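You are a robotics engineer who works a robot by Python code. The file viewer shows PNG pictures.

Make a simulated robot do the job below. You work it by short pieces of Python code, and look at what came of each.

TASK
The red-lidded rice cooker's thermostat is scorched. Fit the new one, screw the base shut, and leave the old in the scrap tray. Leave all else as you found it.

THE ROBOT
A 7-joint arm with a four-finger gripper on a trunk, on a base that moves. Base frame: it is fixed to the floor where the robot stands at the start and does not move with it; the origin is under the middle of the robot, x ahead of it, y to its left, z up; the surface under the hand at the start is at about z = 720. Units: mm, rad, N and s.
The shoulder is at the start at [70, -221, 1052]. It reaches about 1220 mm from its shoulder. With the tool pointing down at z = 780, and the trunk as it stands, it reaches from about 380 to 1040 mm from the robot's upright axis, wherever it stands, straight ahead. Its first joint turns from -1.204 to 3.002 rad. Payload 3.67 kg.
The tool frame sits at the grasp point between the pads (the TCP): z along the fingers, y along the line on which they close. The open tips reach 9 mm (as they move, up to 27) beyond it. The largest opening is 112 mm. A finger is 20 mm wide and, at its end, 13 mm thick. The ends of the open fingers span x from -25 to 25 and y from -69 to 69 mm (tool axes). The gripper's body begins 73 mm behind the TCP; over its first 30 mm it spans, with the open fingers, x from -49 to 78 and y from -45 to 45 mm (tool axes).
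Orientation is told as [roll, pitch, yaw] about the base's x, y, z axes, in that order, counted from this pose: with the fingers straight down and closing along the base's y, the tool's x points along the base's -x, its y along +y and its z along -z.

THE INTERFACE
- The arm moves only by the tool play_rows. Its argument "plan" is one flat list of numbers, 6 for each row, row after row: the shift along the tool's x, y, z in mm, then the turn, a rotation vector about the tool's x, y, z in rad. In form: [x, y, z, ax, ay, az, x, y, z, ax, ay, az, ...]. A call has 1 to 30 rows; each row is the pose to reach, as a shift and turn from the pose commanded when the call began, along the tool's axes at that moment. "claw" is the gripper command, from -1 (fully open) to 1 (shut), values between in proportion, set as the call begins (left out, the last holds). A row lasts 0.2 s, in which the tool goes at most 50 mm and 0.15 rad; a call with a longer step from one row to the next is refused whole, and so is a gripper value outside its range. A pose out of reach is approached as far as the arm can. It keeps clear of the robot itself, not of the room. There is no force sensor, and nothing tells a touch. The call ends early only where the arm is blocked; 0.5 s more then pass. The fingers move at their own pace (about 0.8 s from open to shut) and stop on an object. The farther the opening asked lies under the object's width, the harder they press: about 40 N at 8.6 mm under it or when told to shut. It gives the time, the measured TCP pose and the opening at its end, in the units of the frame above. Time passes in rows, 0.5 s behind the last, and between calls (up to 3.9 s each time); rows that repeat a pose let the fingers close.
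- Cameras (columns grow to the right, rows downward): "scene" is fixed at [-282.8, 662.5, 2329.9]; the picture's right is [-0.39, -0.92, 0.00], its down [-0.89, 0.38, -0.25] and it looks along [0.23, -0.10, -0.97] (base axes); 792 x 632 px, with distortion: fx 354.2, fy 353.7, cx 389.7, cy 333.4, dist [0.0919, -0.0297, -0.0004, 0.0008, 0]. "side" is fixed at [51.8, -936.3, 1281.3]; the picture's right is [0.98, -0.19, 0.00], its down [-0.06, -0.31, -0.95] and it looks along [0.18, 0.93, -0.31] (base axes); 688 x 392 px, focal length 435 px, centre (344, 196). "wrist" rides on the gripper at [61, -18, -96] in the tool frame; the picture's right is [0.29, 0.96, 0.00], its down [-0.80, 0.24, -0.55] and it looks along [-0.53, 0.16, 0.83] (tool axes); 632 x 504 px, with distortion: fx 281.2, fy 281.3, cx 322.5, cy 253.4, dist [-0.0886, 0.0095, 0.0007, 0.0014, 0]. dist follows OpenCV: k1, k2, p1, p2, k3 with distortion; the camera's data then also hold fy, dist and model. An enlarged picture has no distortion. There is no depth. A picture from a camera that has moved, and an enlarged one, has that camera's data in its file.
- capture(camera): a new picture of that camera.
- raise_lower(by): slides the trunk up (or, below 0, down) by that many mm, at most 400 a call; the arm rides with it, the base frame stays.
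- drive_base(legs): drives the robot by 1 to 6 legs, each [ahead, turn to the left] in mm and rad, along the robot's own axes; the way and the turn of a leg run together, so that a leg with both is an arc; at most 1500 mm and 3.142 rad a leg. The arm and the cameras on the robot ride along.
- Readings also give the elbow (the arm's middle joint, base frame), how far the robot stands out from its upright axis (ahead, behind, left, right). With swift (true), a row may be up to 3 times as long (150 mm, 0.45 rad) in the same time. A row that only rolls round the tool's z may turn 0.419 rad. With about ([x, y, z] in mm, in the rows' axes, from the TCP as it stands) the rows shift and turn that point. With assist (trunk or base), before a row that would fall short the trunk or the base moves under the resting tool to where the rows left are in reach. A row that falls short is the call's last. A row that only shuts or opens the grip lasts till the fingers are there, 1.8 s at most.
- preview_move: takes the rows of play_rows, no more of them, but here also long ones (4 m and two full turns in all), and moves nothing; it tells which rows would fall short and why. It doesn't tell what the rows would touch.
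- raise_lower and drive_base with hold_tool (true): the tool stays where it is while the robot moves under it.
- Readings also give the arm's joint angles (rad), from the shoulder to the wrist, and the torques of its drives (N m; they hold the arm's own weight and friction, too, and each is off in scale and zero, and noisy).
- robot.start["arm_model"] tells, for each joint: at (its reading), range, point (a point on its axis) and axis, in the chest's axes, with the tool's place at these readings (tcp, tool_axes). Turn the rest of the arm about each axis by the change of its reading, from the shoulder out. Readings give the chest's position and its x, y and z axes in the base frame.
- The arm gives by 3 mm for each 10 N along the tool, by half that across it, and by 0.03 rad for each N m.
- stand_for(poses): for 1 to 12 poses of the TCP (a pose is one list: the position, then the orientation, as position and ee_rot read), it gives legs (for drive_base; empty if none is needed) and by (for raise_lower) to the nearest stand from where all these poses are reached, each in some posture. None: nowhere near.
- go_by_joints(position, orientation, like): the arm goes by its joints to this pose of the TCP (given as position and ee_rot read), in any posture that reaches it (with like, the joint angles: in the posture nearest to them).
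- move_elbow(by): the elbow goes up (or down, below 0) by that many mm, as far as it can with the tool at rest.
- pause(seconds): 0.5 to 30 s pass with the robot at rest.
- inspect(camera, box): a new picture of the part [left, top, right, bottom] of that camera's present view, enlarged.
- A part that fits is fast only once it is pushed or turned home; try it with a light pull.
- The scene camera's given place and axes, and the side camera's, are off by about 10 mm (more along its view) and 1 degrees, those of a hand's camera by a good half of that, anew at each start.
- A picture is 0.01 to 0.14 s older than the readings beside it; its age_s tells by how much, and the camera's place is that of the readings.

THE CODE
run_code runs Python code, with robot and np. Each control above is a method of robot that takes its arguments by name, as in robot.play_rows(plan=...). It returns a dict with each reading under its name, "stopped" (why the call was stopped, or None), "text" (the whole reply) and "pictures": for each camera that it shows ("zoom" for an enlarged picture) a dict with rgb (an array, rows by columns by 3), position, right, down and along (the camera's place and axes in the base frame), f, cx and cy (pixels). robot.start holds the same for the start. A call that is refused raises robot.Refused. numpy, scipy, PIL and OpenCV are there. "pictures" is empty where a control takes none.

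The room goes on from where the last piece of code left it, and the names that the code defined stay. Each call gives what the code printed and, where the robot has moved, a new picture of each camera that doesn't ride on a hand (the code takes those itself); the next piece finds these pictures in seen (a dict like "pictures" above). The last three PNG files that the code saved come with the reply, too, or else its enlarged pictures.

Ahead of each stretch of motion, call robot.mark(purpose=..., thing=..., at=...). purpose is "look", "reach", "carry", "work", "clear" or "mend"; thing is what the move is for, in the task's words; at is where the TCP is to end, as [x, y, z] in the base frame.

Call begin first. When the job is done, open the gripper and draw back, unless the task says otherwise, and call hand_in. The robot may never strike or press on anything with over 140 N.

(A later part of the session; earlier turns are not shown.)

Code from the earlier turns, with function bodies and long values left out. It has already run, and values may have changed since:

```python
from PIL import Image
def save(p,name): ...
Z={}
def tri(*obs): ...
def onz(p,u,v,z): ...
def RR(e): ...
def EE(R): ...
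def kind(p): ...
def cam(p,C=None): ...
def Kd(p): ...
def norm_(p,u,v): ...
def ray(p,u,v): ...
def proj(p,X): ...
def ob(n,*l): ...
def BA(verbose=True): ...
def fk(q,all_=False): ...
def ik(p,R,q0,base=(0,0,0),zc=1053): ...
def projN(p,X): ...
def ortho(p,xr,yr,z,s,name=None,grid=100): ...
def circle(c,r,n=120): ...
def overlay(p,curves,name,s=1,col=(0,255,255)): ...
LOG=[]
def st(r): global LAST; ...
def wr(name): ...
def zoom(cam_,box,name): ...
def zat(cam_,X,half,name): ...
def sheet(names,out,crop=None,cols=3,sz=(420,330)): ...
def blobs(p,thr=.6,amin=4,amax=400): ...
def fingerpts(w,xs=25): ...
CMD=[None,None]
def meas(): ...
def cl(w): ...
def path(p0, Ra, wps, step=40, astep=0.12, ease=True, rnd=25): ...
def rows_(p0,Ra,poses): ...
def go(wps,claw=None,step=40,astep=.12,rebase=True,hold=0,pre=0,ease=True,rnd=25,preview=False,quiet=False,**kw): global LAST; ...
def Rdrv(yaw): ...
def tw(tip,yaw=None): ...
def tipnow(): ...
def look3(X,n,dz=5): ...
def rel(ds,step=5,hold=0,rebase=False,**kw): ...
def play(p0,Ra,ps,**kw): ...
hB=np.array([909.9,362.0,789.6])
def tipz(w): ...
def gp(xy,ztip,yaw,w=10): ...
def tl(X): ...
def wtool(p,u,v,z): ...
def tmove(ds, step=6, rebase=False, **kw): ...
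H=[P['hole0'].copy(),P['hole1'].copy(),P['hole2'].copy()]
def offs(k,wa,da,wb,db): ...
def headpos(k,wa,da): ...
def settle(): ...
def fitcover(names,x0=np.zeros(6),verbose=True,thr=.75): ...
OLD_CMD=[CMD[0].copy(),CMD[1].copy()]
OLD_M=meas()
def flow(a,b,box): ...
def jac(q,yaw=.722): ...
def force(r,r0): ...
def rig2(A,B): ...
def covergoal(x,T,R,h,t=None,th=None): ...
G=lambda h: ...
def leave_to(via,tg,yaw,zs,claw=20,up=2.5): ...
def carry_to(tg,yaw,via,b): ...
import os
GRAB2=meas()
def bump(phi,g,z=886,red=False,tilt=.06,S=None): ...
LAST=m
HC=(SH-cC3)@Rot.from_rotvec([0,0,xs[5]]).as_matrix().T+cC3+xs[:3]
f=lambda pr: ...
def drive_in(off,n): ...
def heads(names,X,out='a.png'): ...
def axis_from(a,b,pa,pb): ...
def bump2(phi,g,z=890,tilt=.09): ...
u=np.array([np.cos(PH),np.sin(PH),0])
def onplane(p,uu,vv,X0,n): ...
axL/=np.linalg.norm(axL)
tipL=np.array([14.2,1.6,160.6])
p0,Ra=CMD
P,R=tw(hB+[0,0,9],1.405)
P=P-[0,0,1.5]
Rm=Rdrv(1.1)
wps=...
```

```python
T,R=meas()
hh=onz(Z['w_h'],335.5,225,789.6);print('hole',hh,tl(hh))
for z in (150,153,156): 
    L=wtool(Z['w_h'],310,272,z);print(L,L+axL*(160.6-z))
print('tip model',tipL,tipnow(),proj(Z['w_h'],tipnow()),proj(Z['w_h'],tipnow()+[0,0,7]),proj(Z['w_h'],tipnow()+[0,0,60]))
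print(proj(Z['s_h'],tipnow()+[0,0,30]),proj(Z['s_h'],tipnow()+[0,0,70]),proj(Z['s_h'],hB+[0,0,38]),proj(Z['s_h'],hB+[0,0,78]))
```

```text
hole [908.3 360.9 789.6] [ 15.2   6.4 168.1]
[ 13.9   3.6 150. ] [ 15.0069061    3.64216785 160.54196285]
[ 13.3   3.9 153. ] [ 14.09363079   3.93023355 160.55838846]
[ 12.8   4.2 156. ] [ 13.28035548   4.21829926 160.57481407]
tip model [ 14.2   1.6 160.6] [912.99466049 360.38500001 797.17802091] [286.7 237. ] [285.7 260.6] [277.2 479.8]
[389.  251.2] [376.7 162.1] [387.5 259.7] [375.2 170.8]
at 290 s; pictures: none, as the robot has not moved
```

```python
p0,Ra=CMD;r0=LAST;d=np.array([-2.6,.6,0])
robot.mark(purpose='carry',thing='power driver, into its block',at=list(p0+d+[0,0,-70]))
play(p0,Ra,[(p0+d+[0,0,z],Ra) for z in [-1,-4,-8,-13,-20,-30,-41,-52,-61,-67,-70,-70]]);print(force(LAST,r0),tipnow())
zat('scene',hB+[0,0,40],12,'s_h');zat('wrist',hB+[0,0,5],60,'w_h')
```

```text
t 292.8 pos [909.2, 358.4, 889.6] rot [-0.008, -0.102, 1.402] grip 42.1 stopped None
  q [1.888, 0.154, -0.017, 1.196, 0.065, -0.616, -0.888] tau [55.33, -5.35, 1.61, -13.22, 0.15, 0.12, 0.03] chest [0.9, -0.6, 1331.7]
  meas-cmd [ 1.4 -1.5  1.3]
[-1.3 -1.2  0.7] [909.26350978 360.64868379 728.38120647]
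at 293 s; pictures: scene, side, s_h.png, w_h.png
```

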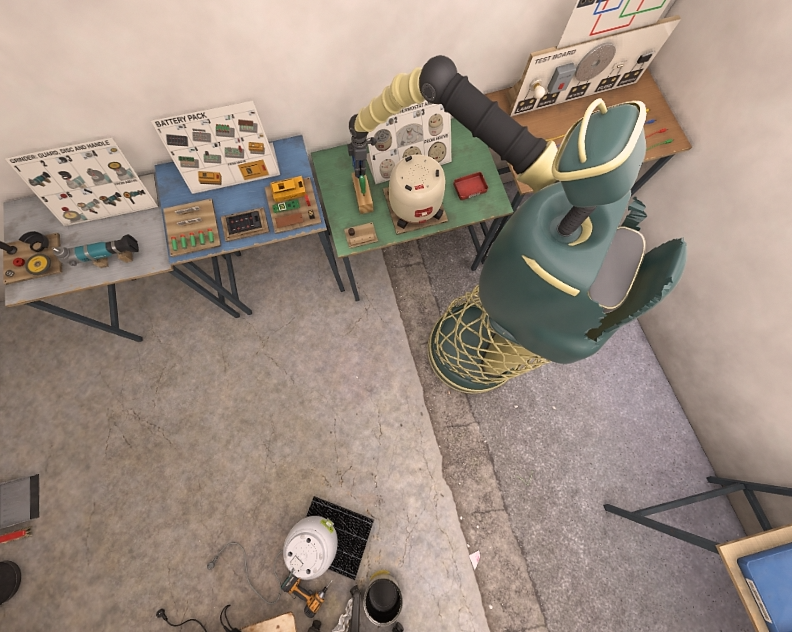

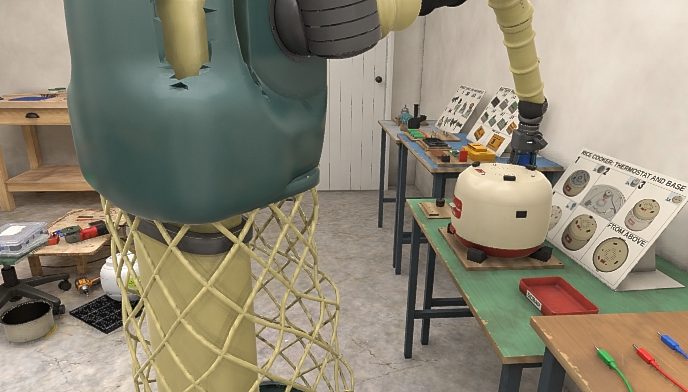

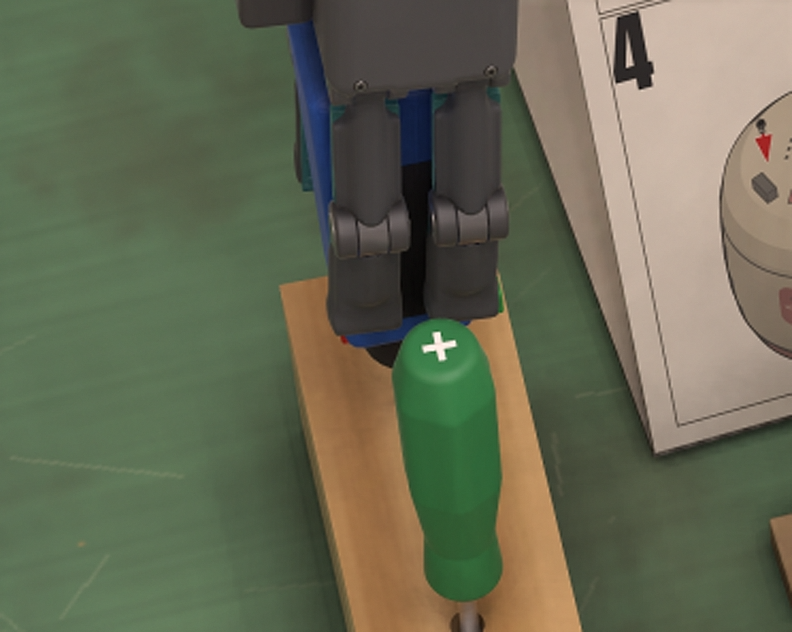

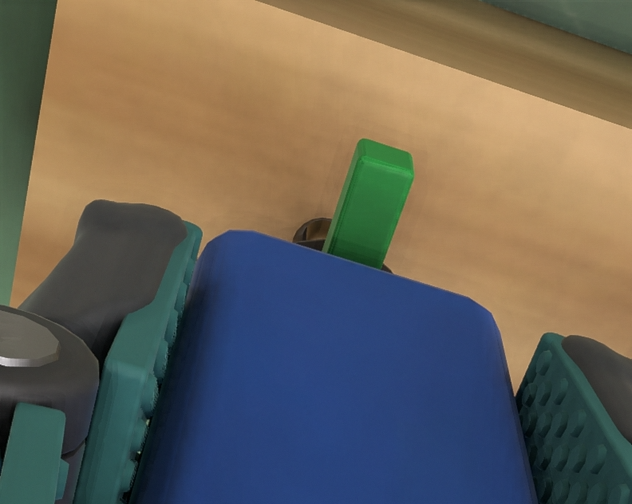

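```python
zat('scene',[680,497,740],10,'s_o');zat('side',[680,497,740],10,'d_o');zat('scene',[700,-160,735],14,'s_t')
print(H,OLD_M,OLD_CMD)
print([ (j['range']) for j in robot.start['arm_model']['joints']] if 'joints' in robot.start['arm_model'] else robot.start['arm_model'])
for r in LOG:
    p=r['position']
    if p[1]<-60 or (p[1]>480 and p[0]>680): print(r['time_s'],p,r['ee_rot'],r['grip_width'],r['joint angles'],r['chest position'][2])
```

```text
[array([641.14296908, 501.44684233, 735.96714333]), array([636.59968959, 461.78274142, 735.73329321]), array([631.71507473, 422.18449858, 735.7322193 ])] (array([693.2, 496.7, 763.1]), array([[ 9.92737017e-01, -1.20299525e-01, -1.11303741e-03],
       [-1.20300518e-01, -9.92737138e-01, -8.72436851e-04],
       [-9.99999833e-04,  9.99999333e-04, -9.99999000e-01]])) [array([692. , 497. , 764.5]), array([[ 0.99339478, -0.11474669,  0.        ],
       [-0.11474669, -0.99339478,  0.        ],
       [ 0.        ,  0.        , -1.        ]])]
{'at': [2.85344, 0.08273, -0.00925, 1.8113, -0.08884, -1.04214, 0.01239], 'range': [[-1.15192, 2.96706], [-0.40143, 2.56563], [-2.56563, 2.56563], [0.03491, 2.51327], [-2.86234, 2.86234], [-2.00713, 2.00713], [-3.00197, 3.00197]], 'point': [[69.8, -135.8, 0.1], [69.8, -221.1, 0.2], [114.0, -234.0, 149.2], [252.1, -264.3, 486.6], [403.1, -265.6, 440.6], [685.0, -262.2, 276.0], [685.0, -262.2, 221.0]], 'axis': [[0.0, -1.0, 0.0003], [0.9588, -0.0001, -0.2841], [0.2831, -0.0823, 0.9555], [0.0323, 0.9966, 0.0762], [0.8635, 0.0106, -0.5043], [0.0124, -0.9999, 0.0003], [0.0001, -0.0003, -1.0]], 'slides': [False, False, False, False, False, False, False], 'tcp': [685.0, -262.3, 54.5], 'tool_axes': [[-1.0, 0.0, -0.0001], [0.0, 1.0, -0.0003], [0.0001, -0.0003, -1.0]]}
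113.9 [677.9, -244.9, 1011.3] [-0.002, 0.003, 2.807] 13.2 [2.843, 0.67, -0.836, 2.243, -0.764, -0.262, -2.346] 1322.2
117.0 [677.8, -243.8, 821.9] [-0.004, 0.002, 2.808] 13.2 [2.84, 0.667, -0.836, 2.244, -0.744, -0.257, -2.367] 1132.4
117.5 [677.9, -243.8, 821.9] [-0.004, 0.002, 2.808] 13.2 [2.841, 0.667, -0.836, 2.244, -0.747, -0.258, -2.363] 1132.2
119.0 [677.4, -244.4, 808.7] [-0.004, 0.002, 2.808] 13.2 [2.812, 0.677, -0.827, 2.239, -0.754, -0.234, -2.354] 1132.2
119.8 [676.7, -244.1, 806.4] [-0.01, 0.002, 2.805] 13.2 [2.81, 0.684, -0.831, 2.239, -0.756, -0.222, -2.354] 1132.2
132.0 [694.1, 495.2, 769.9] [0.001, -0.001, 3.021] 31.1 [2.073, -0.08, 0.175, 1.428, -0.187, -0.658, -1.998] 1131.6
132.5 [694.1, 495.1, 770.2] [0.001, -0.001, 3.021] 31.1 [2.073, -0.08, 0.175, 1.428, -0.187, -0.658, -1.998] 1131.6
133.5 [693.2, 496.7, 763.1] [0.001, -0.001, 3.021] 31.1 [2.065, -0.08, 0.175, 1.424, -0.188, -0.651, -1.997] 1131.6
151.2 [677.2, -244.0, 825.5] [-0.001, 0.003, 2.801] 27.3 [2.82, 0.637, -0.84, 2.248, -0.625, -0.243, -2.466] 1131.6
151.7 [674.8, -243.5, 824.4] [-0.001, 0.003, 2.799] 27.3 [2.82, 0.637, -0.841, 2.25, -0.625, -0.241, -2.466] 1131.6
152.9 [678.2, -243.9, 806.3] [-0.001, 0.003, 2.799] 27.3 [2.777, 0.66, -0.826, 2.236, -0.634, -0.209, -2.456] 1131.6
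154.4 [677.8, -244.0, 806.8] [0.003, 0.002, 2.798] 13.1 [2.773, 0.656, -0.826, 2.238, -0.634, -0.211, -2.454] 1131.6
157.4 [677.9, -244.5, 1006.5] [0.005, 0.002, 2.798] 13.1 [2.768, 0.653, -0.824, 2.236, -0.62, -0.209, -2.466] 1331.3
157.9 [677.6, -244.7, 1007.0] [0.005, 0.002, 2.798] 13.1 [2.77, 0.653, -0.824, 2.236, -0.62, -0.211, -2.466] 1331.4
at 293 s; pictures: s_o.png, d_o.png, s_t.png
```

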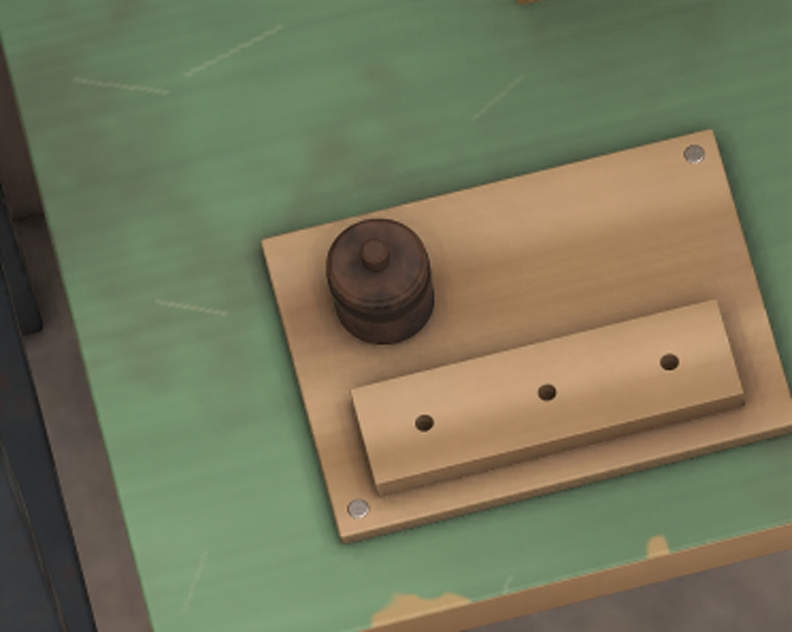

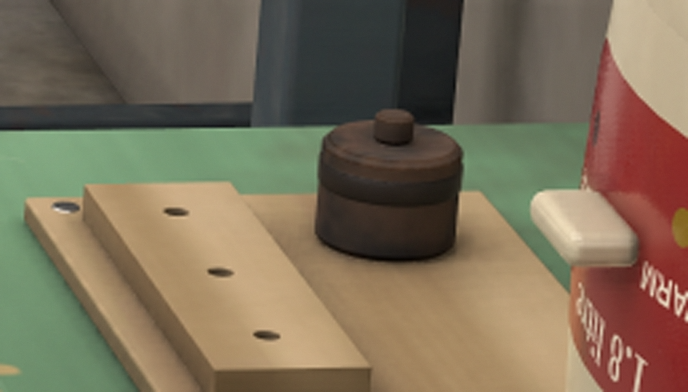

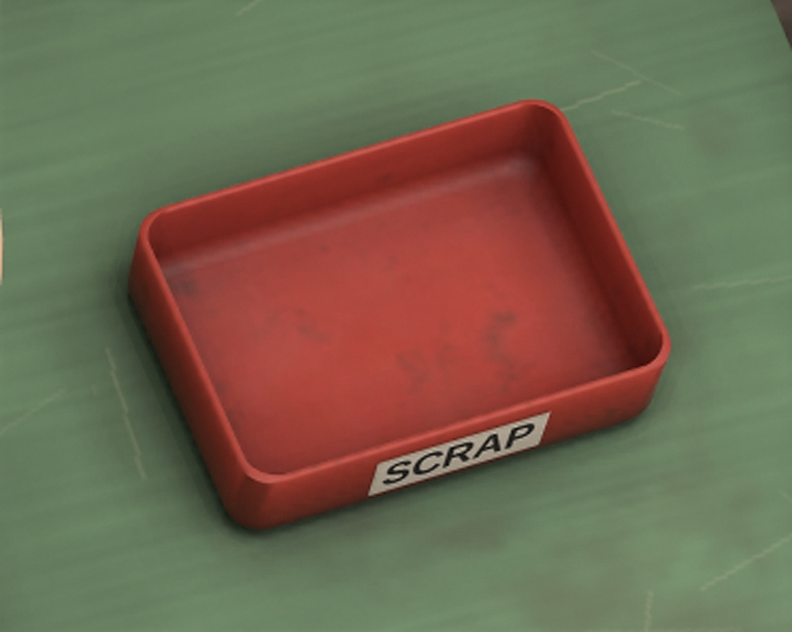

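```python
o=tri((Z['s_o'],374,251),(Z['d_o'],394.5,114));print(o)
print('rack edge',onz(Z['s_o'],352,390,736),onz(Z['s_o'],716,299,736))
print('tray',[onz(Z['s_t'],*q,750) for q in [(137,213),(548,92),(676,360),(252,490)]])
p0,Ra=CMD
YO=1.456;Ro=RR([0,0,YO]);PO=np.array([693.2,496.7,764.])
PT=np.array([700.5,-160,759.]);Rt=RR([0,0,1.45])
wps=[(p0+[0,0,110],Ra),(np.array([800,430,1010.]),Ro),(PO+[0,0,120],Ro),(PO,Ro),(PO+[0,0,150],Ro),(np.array([690,340,1025.]),Ro),(np.array([695,-60,1025.]),Rt),(PT+[0,0,120],Rt),(PT,Rt)]
r=robot.preview_move(plan=rows_(p0,Ra,wps));print(r['text'])
```

```text
(array([690.7, 497.2, 758.1]), [0.3, 0.3])
rack edge [660.3 518.6 736. ] [646.5 400.5 736. ]
tray [array([759.9, -92.3, 750. ]), array([ 750.6, -236. ,  750. ]), array([ 642.7, -230.1,  750. ]), array([651. , -83.2, 750. ])]
every row is in reach
at 293 s; pictures: scene, side
```

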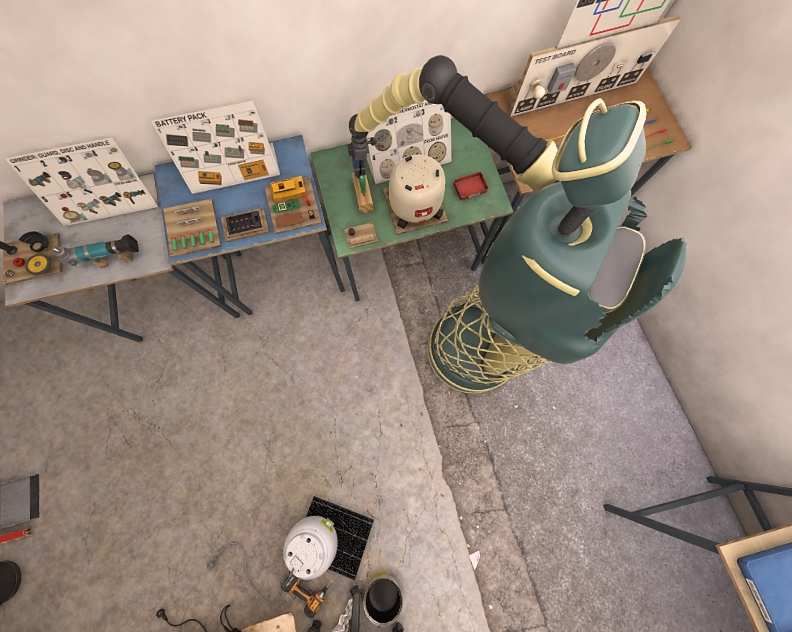

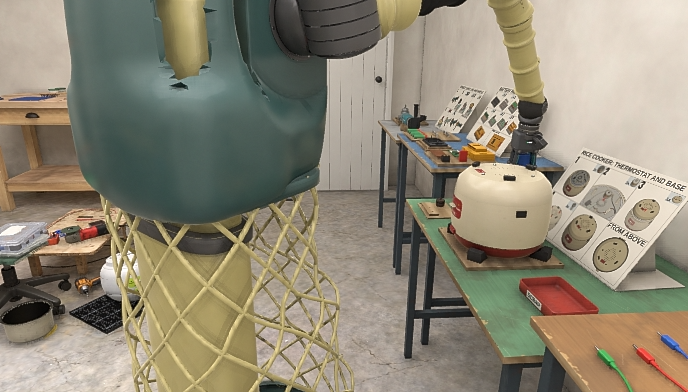

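```python
p0,Ra=CMD
robot.mark(purpose='clear',thing='power driver',at=list(p0+[0,0,115]))
play(p0,Ra,[(p0+[0,0,-1.3],Ra)]*3,claw=cl(62))
p0,Ra=CMD
PO=np.array([690.9,497.2,764.])
robot.mark(purpose='reach',thing='old thermostat',at=list(PO+[0,0,40]))
go([(p0+[0,0,85],Ra),(p0+[-4,2,122],Ra),(np.array([800,430,1012.]),Ro),(PO+[0,0,240],Ro)],rebase=False,step=38,rnd=12)
r=robot.raise_lower(by=-200);st(r);CMD[0]=CMD[0]+[0,0,-200]
print(meas()[0]-CMD[0])
zat('wrist',[690.7,497.2,750],70,'w_o');zat('side',[690.7,497.2,765],16,'d_o');zat('scene',[800,400,780],40,'s_o')
```

```text
t 293.6 pos [907.7, 358.3, 887.9] rot [-0.007, -0.102, 1.402] grip 61.5 stopped None
  q [1.888, 0.154, -0.017, 1.197, 0.065, -0.613, -0.888] tau [52.29, -4.69, 1.84, -13.48, 0.08, 0.23, -0.09] chest [0.8, -0.9, 1331.7]
  meas-cmd [-0.1 -1.6  0.9]
t 296.9 pos [687.5, 497.2, 1004.6] rot [-0.005, -0.001, 1.455] grip 61.5 stopped None
  q [2.149, -0.206, 0.037, 1.464, 0.124, -0.675, -0.639] tau [47.43, 4.65, -1.37, -13.4, -0.15, 0.23, -0.07] chest [0.6, 0.3, 1330.7]
  meas-cmd [-3.4  0.   0.6] [ 0.0004 -0.0051 -0.001 ]
t 299.7 pos [687.4, 496.4, 804.8] rot [-0.005, -0.001, 1.455] grip 61.5 stopped None
  q [2.149, -0.211, 0.028, 1.463, 0.141, -0.677, -0.653] tau [48.92, 4.09, -1.43, -12.69, -0.12, 0.2, 0.04] chest [-0.4, -0.4, 1132.0]
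[-3.5 -0.8  0.8]
at 300 s; pictures: scene, side, w_o.png, d_o.png, s_o.png
```

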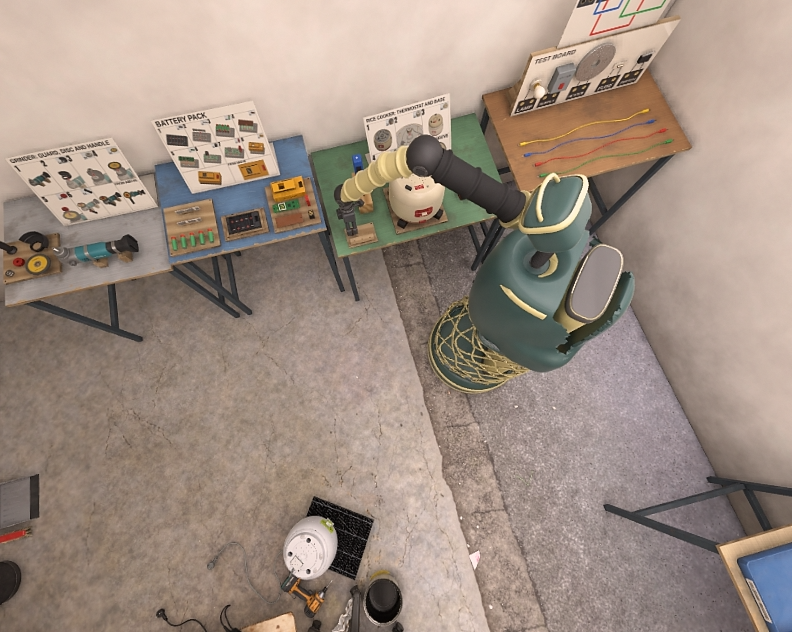

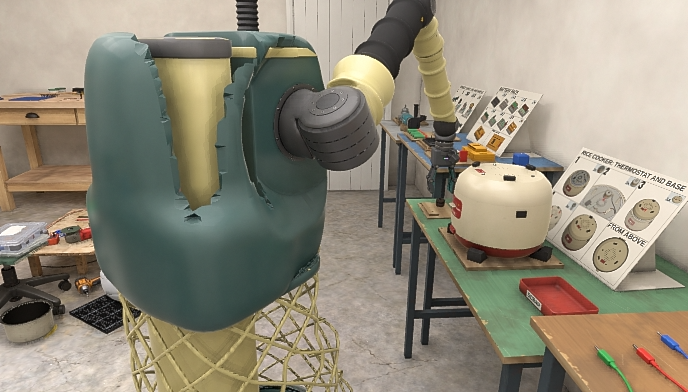

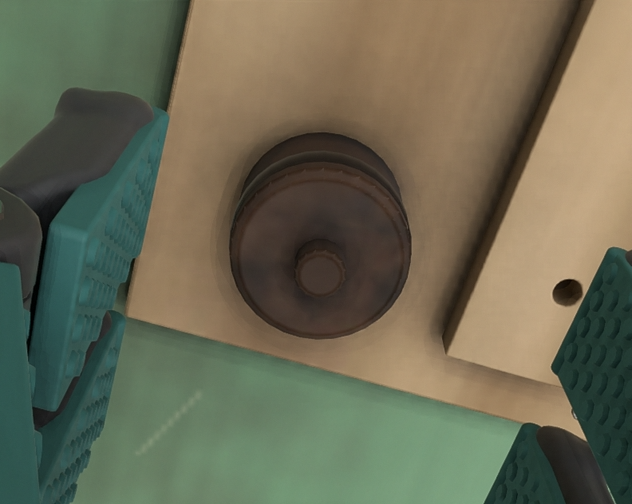

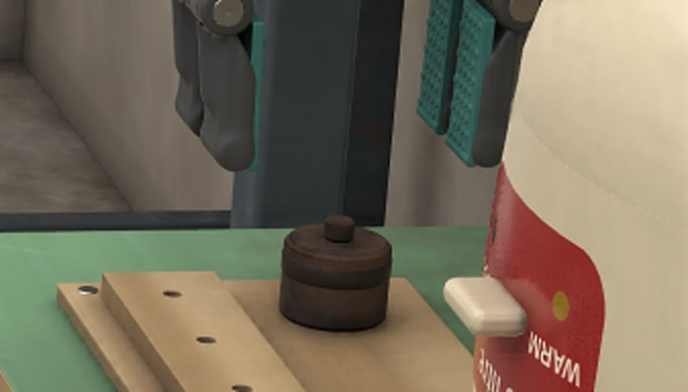

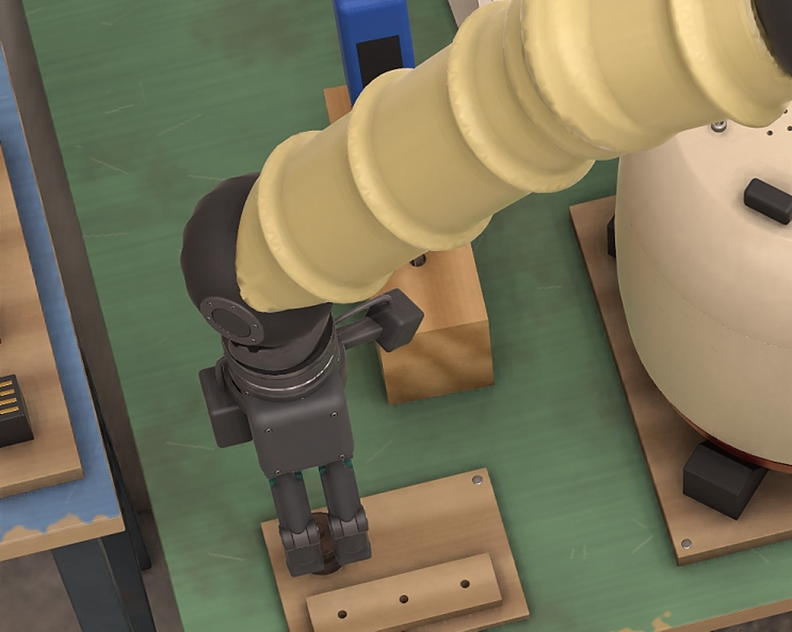

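```python
pin=onz(Z['w_o'],320,272,758.1);print(pin,tl(pin))
T,R=meas();d=np.r_[pin[:2]-T[:2],0];print(d)
assert np.hypot(*d[:2])<8
p0,Ra=CMD;dz=764.5-T[2]
robot.mark(purpose='reach',thing='old thermostat',at=list(T+d+[0,0,dz]))
play(p0,Ra,[(p0+d*f+[0,0,z],Ra) for f,z in [(.6,-5),(1,-13),(1,-23),(1,-32),(1,dz+2),(1,dz),(1,dz)]],claw=cl(46))
zat('side',[690.7,497.2,750],12,'d_o');zat('wrist',[690.7,497.2,750],100,'w_o')
```

```text
[690.1 496.6 758.1] [-0.5 -2.4 46.7]
[2.7 0.2 0. ]
t 301.2 pos [690.4, 496.6, 765.4] rot [-0.003, -0.001, 1.455] grip 45.7 stopped None
  q [2.082, -0.209, 0.023, 1.435, 0.134, -0.641, -0.649] tau [48.79, 2.95, -1.06, -12.14, -0.05, 0.31, 0.01] chest [-0.4, -0.4, 1132.3]
  meas-cmd [-3.2 -0.8  1.7]
at 301 s; pictures: scene, side, d_o.png, w_o.png
```

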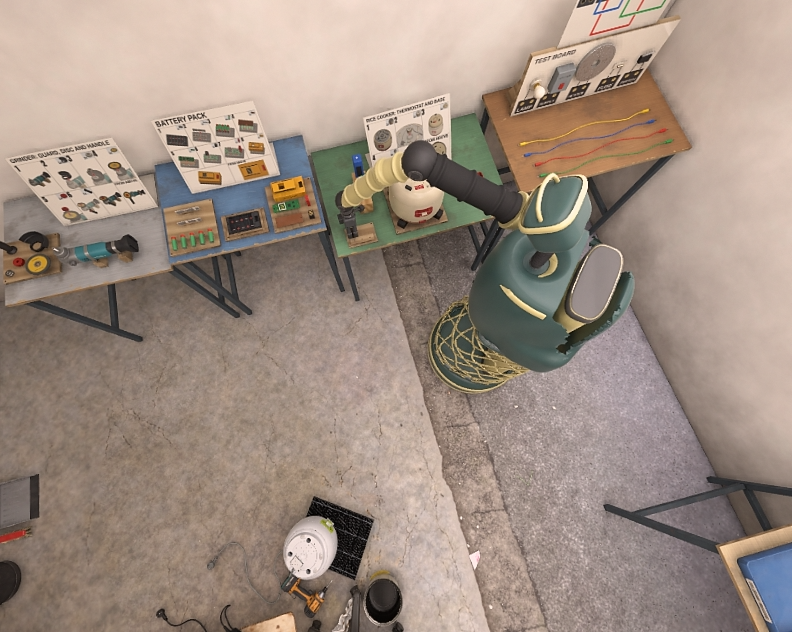

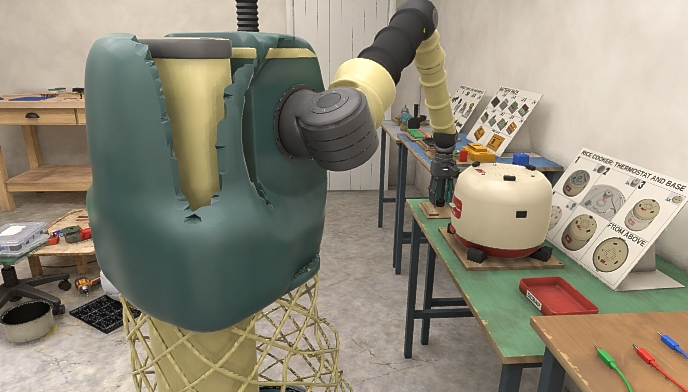

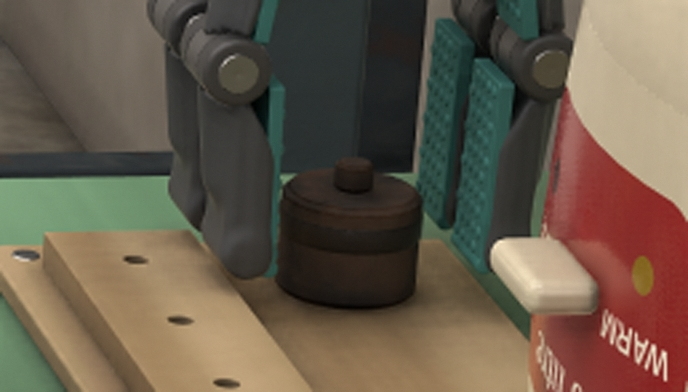

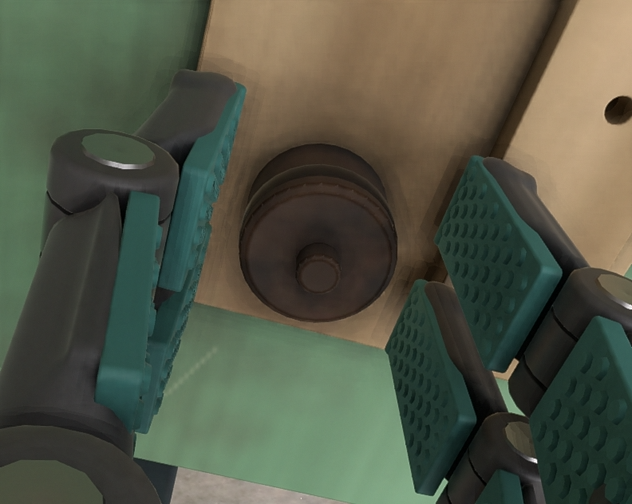

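```python
p0,Ra=CMD
Rt=RR([0,0,1.5]);PT=np.array([700.5,-160,759.])
wps=[(p0+[0,0,100],Ra),(np.array([690,420,1000.]),Ro),(np.array([690,320,1030.]),Ro),(np.array([695,-40,1030.]),Rt),(np.array([700.5,-155,965.]),Rt),(PT+[0,0,12],Rt)]
print(robot.preview_move(plan=rows_(p0,Ra,wps))['text'])
play(p0,Ra,[(p0,Ra)],claw=1)
assert 28<LAST['grip_width']<34
GO=meas()[0].copy()
robot.mark(purpose='carry',thing='old thermostat, to the scrap tray',at=list(PT))
go(wps,rebase=False,step=42,rnd=35)
zat('side',[700,-160,755],35,'d_t');zat('scene',[700,-160,755],16,'s_t');wr('w_t')
```

```text
every row is in reach
t 302.3 pos [690.6, 496.8, 765.3] rot [-0.003, -0.001, 1.455] grip 30.5 stopped None
  q [2.082, -0.209, 0.023, 1.435, 0.134, -0.641, -0.649] tau [48.3, 2.98, -1.41, -12.65, -0.12, 0.18, 0.01] chest [-0.3, -0.4, 1132.3]
  meas-cmd [-3.  -0.6  1.6]
t 308.2 pos [697.9, -159.9, 773.1] rot [-0.001, 0.004, 1.501] grip 30.5 stopped None
  q [2.541, 0.578, -0.606, 2.203, -0.389, -0.141, -1.204] tau [25.66, -28.16, 1.6, -4.64, 0.03, 0.22, 0.01] chest [0.1, -0.9, 1132.4]
  meas-cmd [-2.6  0.1  2.1] [-0.0041 -0.0007  0.001 ]
at 308 s; pictures: scene, side, d_t.png, s_t.png, w_t.png
```

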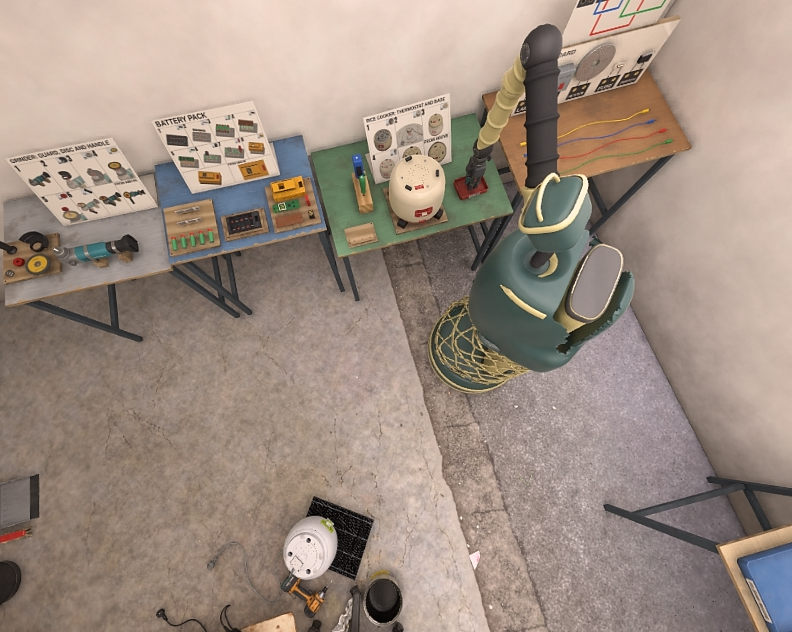

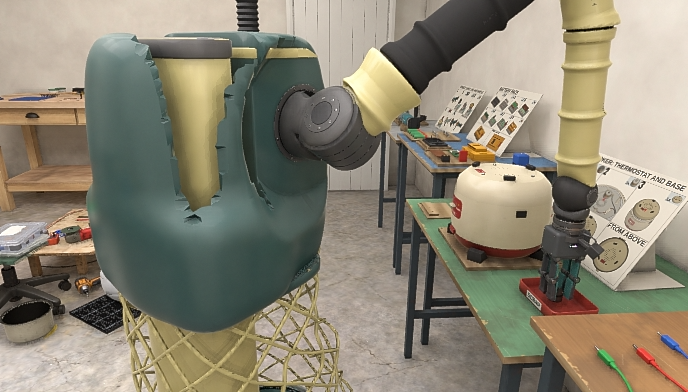

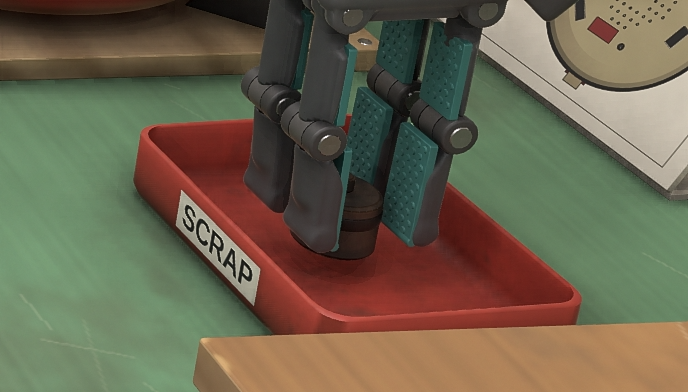

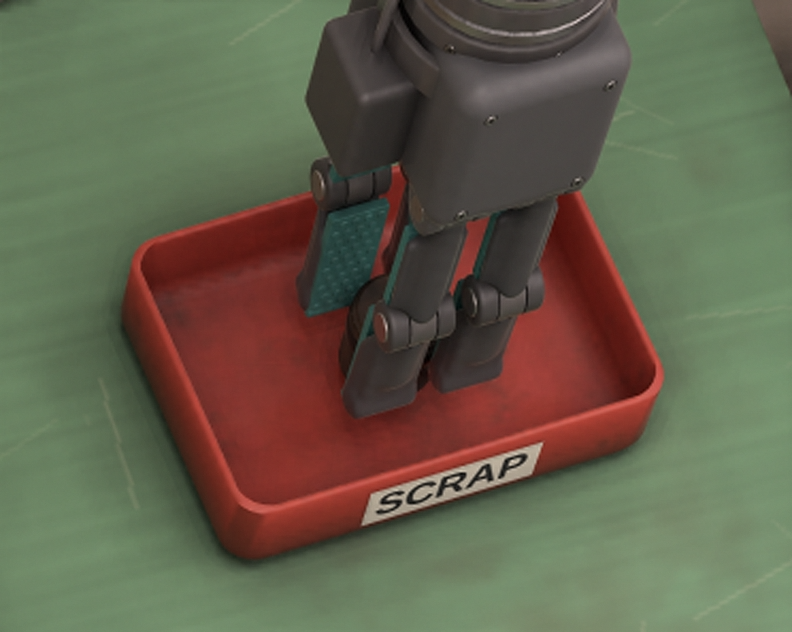

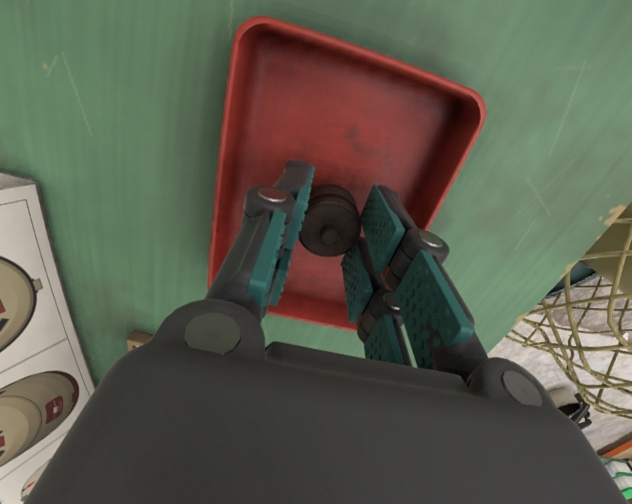

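```python
p0,Ra=CMD;r0=LAST
robot.mark(purpose='carry',thing='old thermostat, into the scrap tray',at=list(meas()[0]+[0,0,-13.5]))
play(p0,Ra,[(p0+[0,0,z],Ra) for z in [-4,-8.5,-11.5,-13.5,-13.5]]);print(force(LAST,r0))
p0,Ra=CMD
robot.mark(purpose='clear',thing='old thermostat',at=list(p0+[-20,-10,190]))
play(p0,Ra,[(p0,Ra)]*2,claw=cl(50))
go([(p0+[0,0,70],Ra)],rebase=False,step=28,ease=False)
go([(p0+[-20,-10,190],Ra)],rebase=False,step=38,claw=-1)
zat('scene',[700,-160,735],16,'s_t');zat('side',[715,140,950],24,'d_c');zat('scene',[780,260,860],60,'s_c')
```

```text
t 309.3 pos [696.3, -160.4, 764.0] rot [-0.002, 0.004, 1.501] grip 30.5 stopped None
  q [2.517, 0.588, -0.597, 2.197, -0.391, -0.122, -1.203] tau [23.59, -24.63, 1.14, -4.44, -0.11, 0.27, -0.04] chest [-0.6, -0.7, 1132.5]
  meas-cmd [-4.2 -0.4  6.5]
Traceback (most recent call last):
  File "code143", line 3, in <module>
    play(p0,Ra,[(p0+[0,0,z],Ra) for z in [-4,-8.5,-11.5,-13.5,-13.5]]);print(force(LAST,r0))
                                                                             ~~~~~^^^^^^^^^
  File "code77", line 8, in force
    J=jac(np.array(r['joint angles']));w=1/np.array([1,1,.8,.6,.15,.15,.1]);dt=np.array(r['joint torques'])-np.array(r0['joint torques'])
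  File "code77", line 3, in jac
    p,R=fk(q);J=np.zeros((3,7))
        ~~^^^
  File "code10", line 7, in fk
    pts.append(R@PT[i]+t)
               ~^~~~~~
ValueError: matmul: Input operand 1 does not have enough dimensions (has 0, gufunc core with signature (n?,k),(k,m?)->(n?,m?) requires 1)
at 309 s; pictures: scene, side
```

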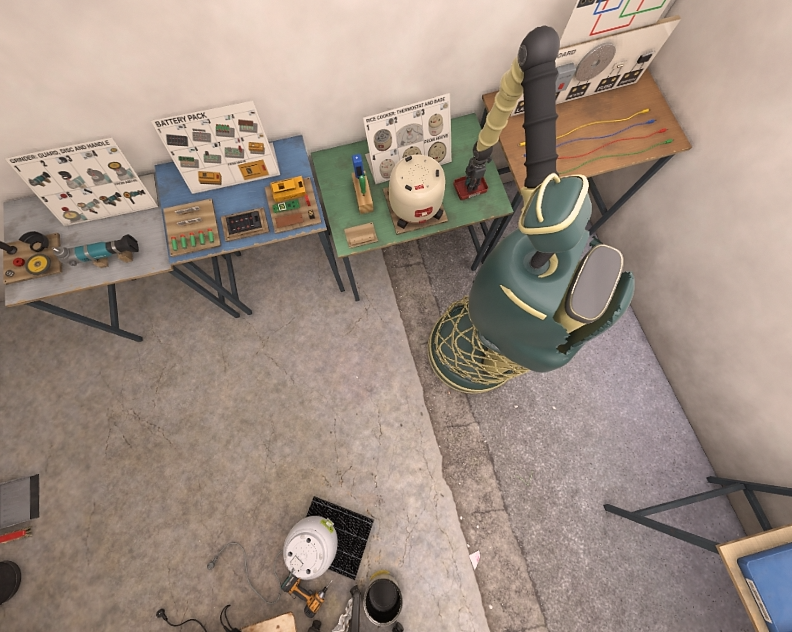

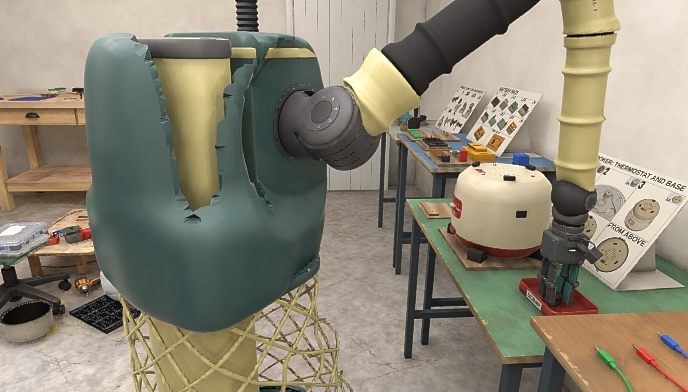

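```python
p0,Ra=CMD
robot.mark(purpose='clear',thing='old thermostat',at=list(p0+[-20,-10,190]))
play(p0,Ra,[(p0+[0,0,3.5],Ra)]*3,claw=cl(50))
p0,Ra=CMD
go([(p0+[0,0,60],Ra)],rebase=False,step=22,ease=False)
go([(p0+[-20,-10,190],Ra)],rebase=False,step=36,claw=-1)
zat('scene',[700,-160,735],16,'s_t');zat('side',[715,140,950],24,'d_c');zat('scene',[780,260,860],60,'s_c')
```

```text
t 310.0 pos [696.6, -162.8, 761.7] rot [-0.001, 0.002, 1.501] grip 50.1 stopped None
  q [2.522, 0.59, -0.6, 2.199, -0.393, -0.126, -1.204] tau [24.82, -27.5, 1.47, -4.45, 0.01, 0.27, 0.04] chest [-0.1, -0.6, 1132.3]
  meas-cmd [-3.9 -2.8  0.7]
t 311.1 pos [698.1, -159.5, 825.0] rot [-0.001, 0.002, 1.5] grip 50.1 stopped None
  q [2.665, 0.536, -0.648, 2.231, -0.393, -0.23, -1.208] tau [22.64, -28.5, 2.27, -6.14, -0.09, 0.33, -0.02] chest [0.1, -0.7, 1132.3]
  meas-cmd [-2.4  0.5  4. ] [-0.0021 -0.0009  0.    ]
t 312.5 pos [676.4, -170.9, 952.8] rot [-0.001, 0.002, 1.5] grip 111.6 stopped None
  q [2.95, 0.396, -0.738, 2.288, -0.346, -0.466, -1.278] tau [17.19, -26.61, 3.54, -9.9, 0.03, 0.11, 0.02] chest [-0.1, -0.6, 1132.2]
  meas-cmd [-4.1 -0.9  1.8] [-0.0021 -0.0009  0.    ]
at 313 s; pictures: scene, side, s_t.png, d_c.png, s_c.png
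```

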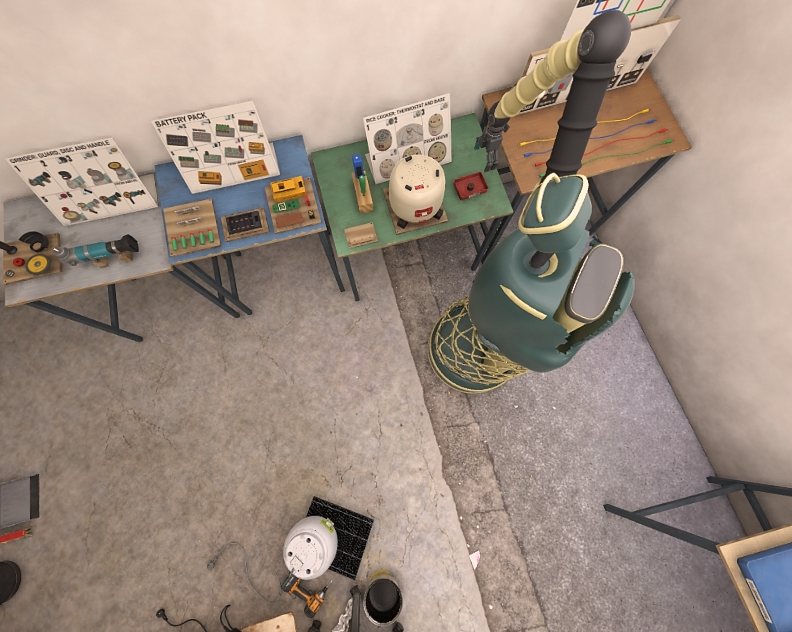

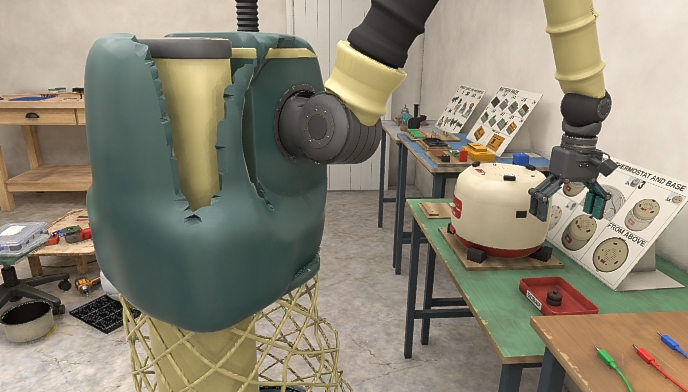

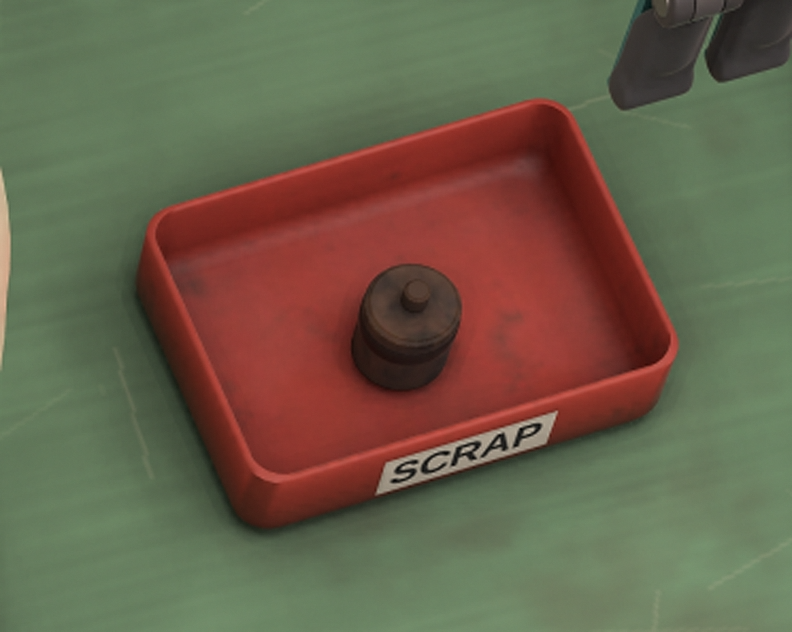

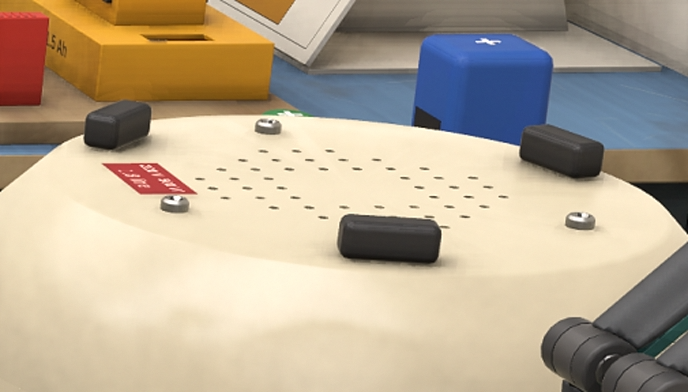

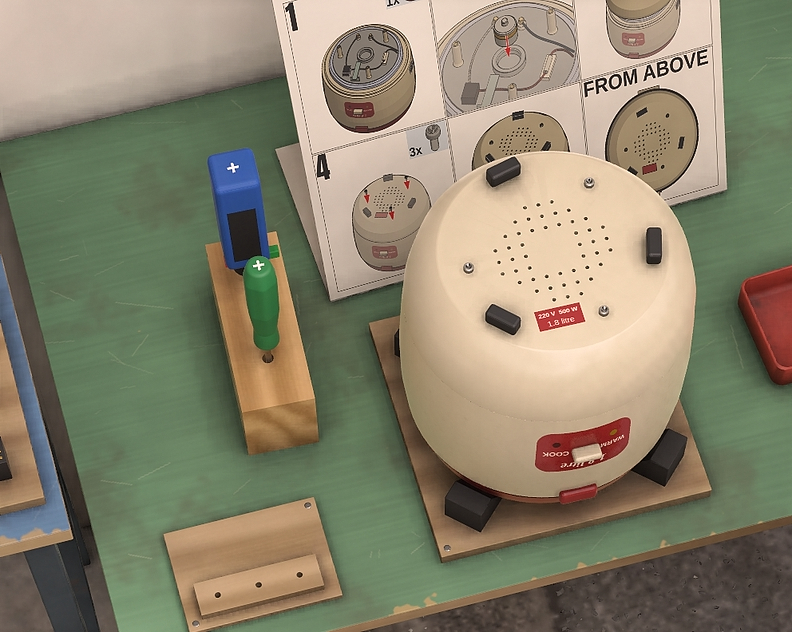

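```python
import glob
for f in glob.glob('*.png'): os.remove(f)
ims=[]
for i in range(3):
    zat('side',HC[i]+[0,0,3],6,'tmp');p=Z['tmp'];u_,v_=proj(p,HC[i]+[0,0,3]);u_,v_=int(u_),int(v_)
    ims.append(np.array(Image.fromarray(p['rgb'][v_-45:v_+45,u_-70:u_+70]).resize((420,270),Image.LANCZOS)))
os.remove('tmp.png');Image.fromarray(np.hstack(ims)).save('heads.png')
a=robot.start['pictures']['scene']['rgb'];b=robot.capture(camera='scene')['pictures']['scene']['rgb']
c=lambda x:np.array(Image.fromarray(x[80:270,300:530]).resize((690,570),Image.LANCZOS))
Image.fromarray(np.hstack([c(a),c(b)])).save('cmp.png')
Image.fromarray(np.hstack([a,b])).save('cmp_all.png')
```

```text
at 313 s; pictures: heads.png, cmp.png, cmp_all.png
```

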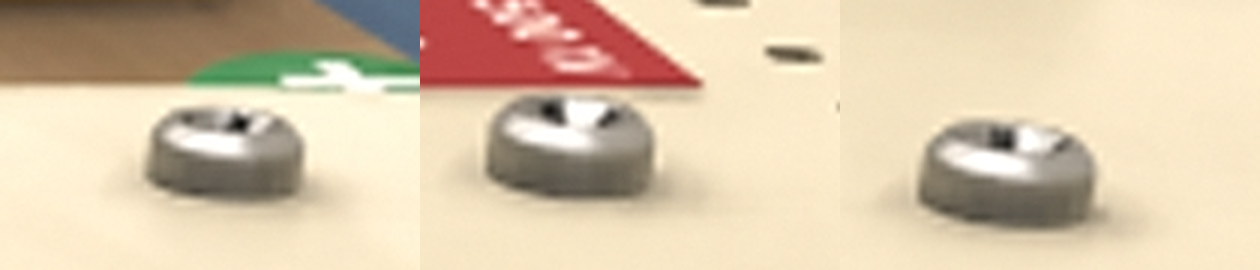

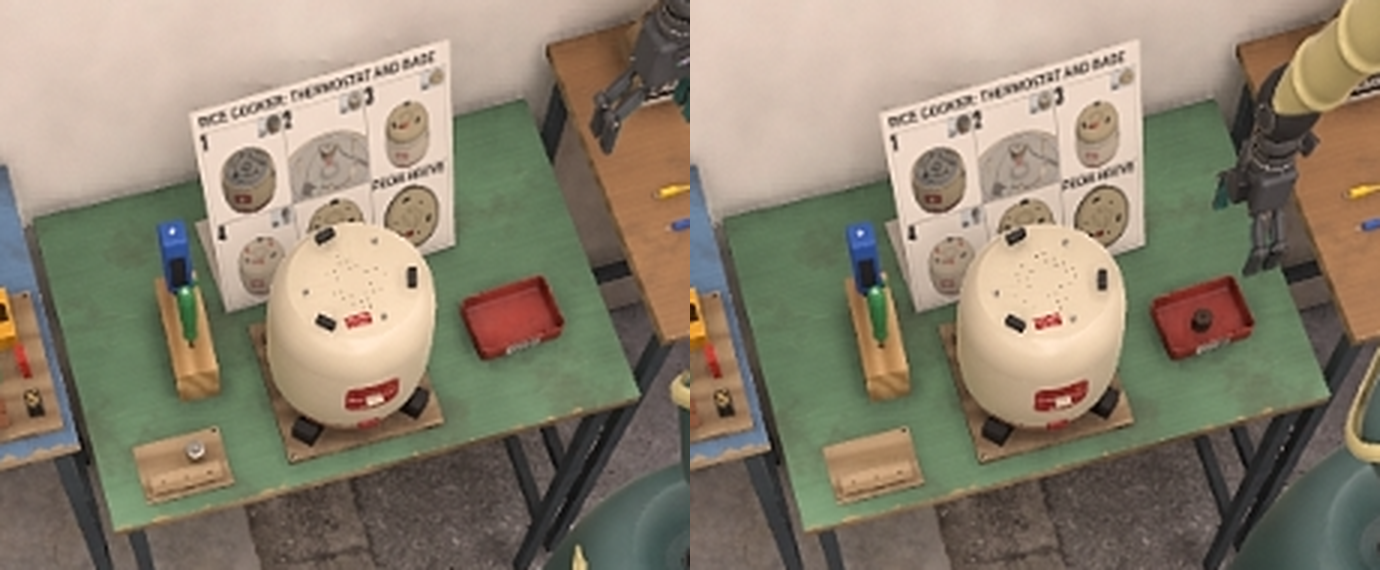

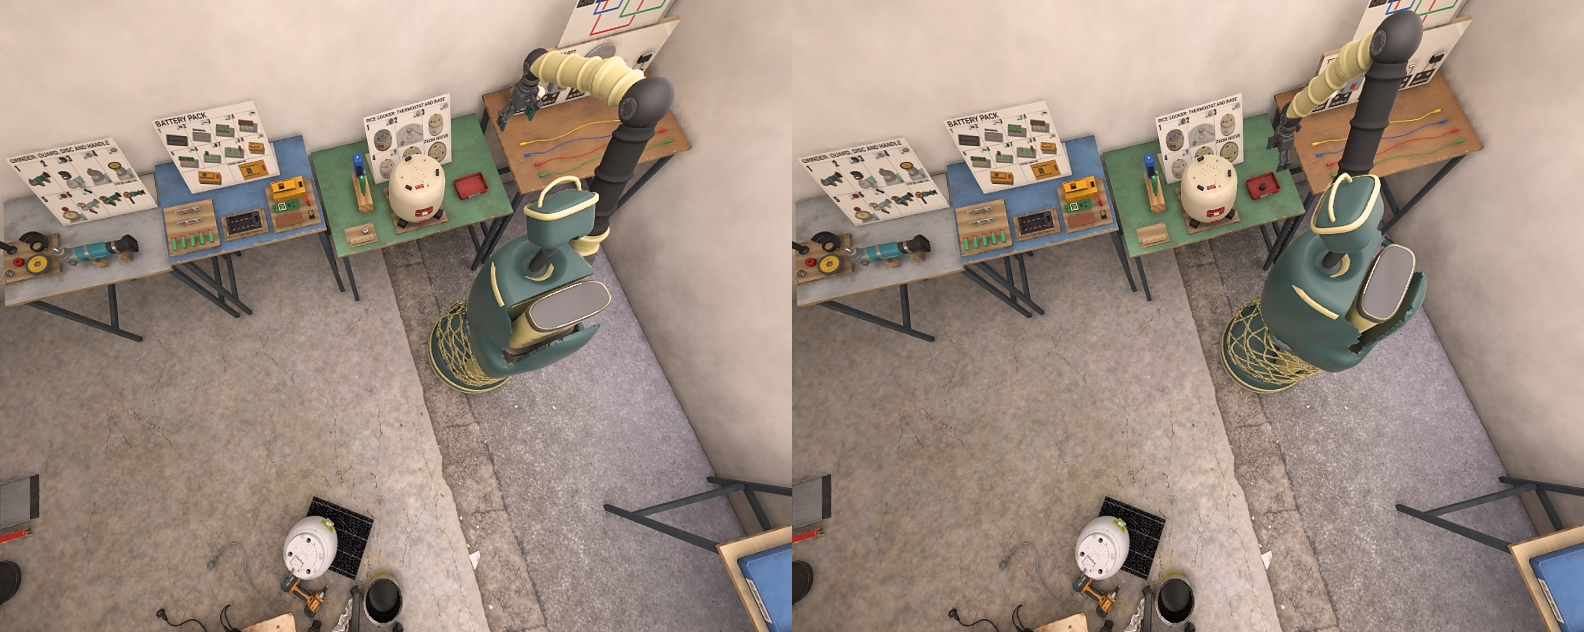

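Request:
hand_in()

```text
Handed in.
```

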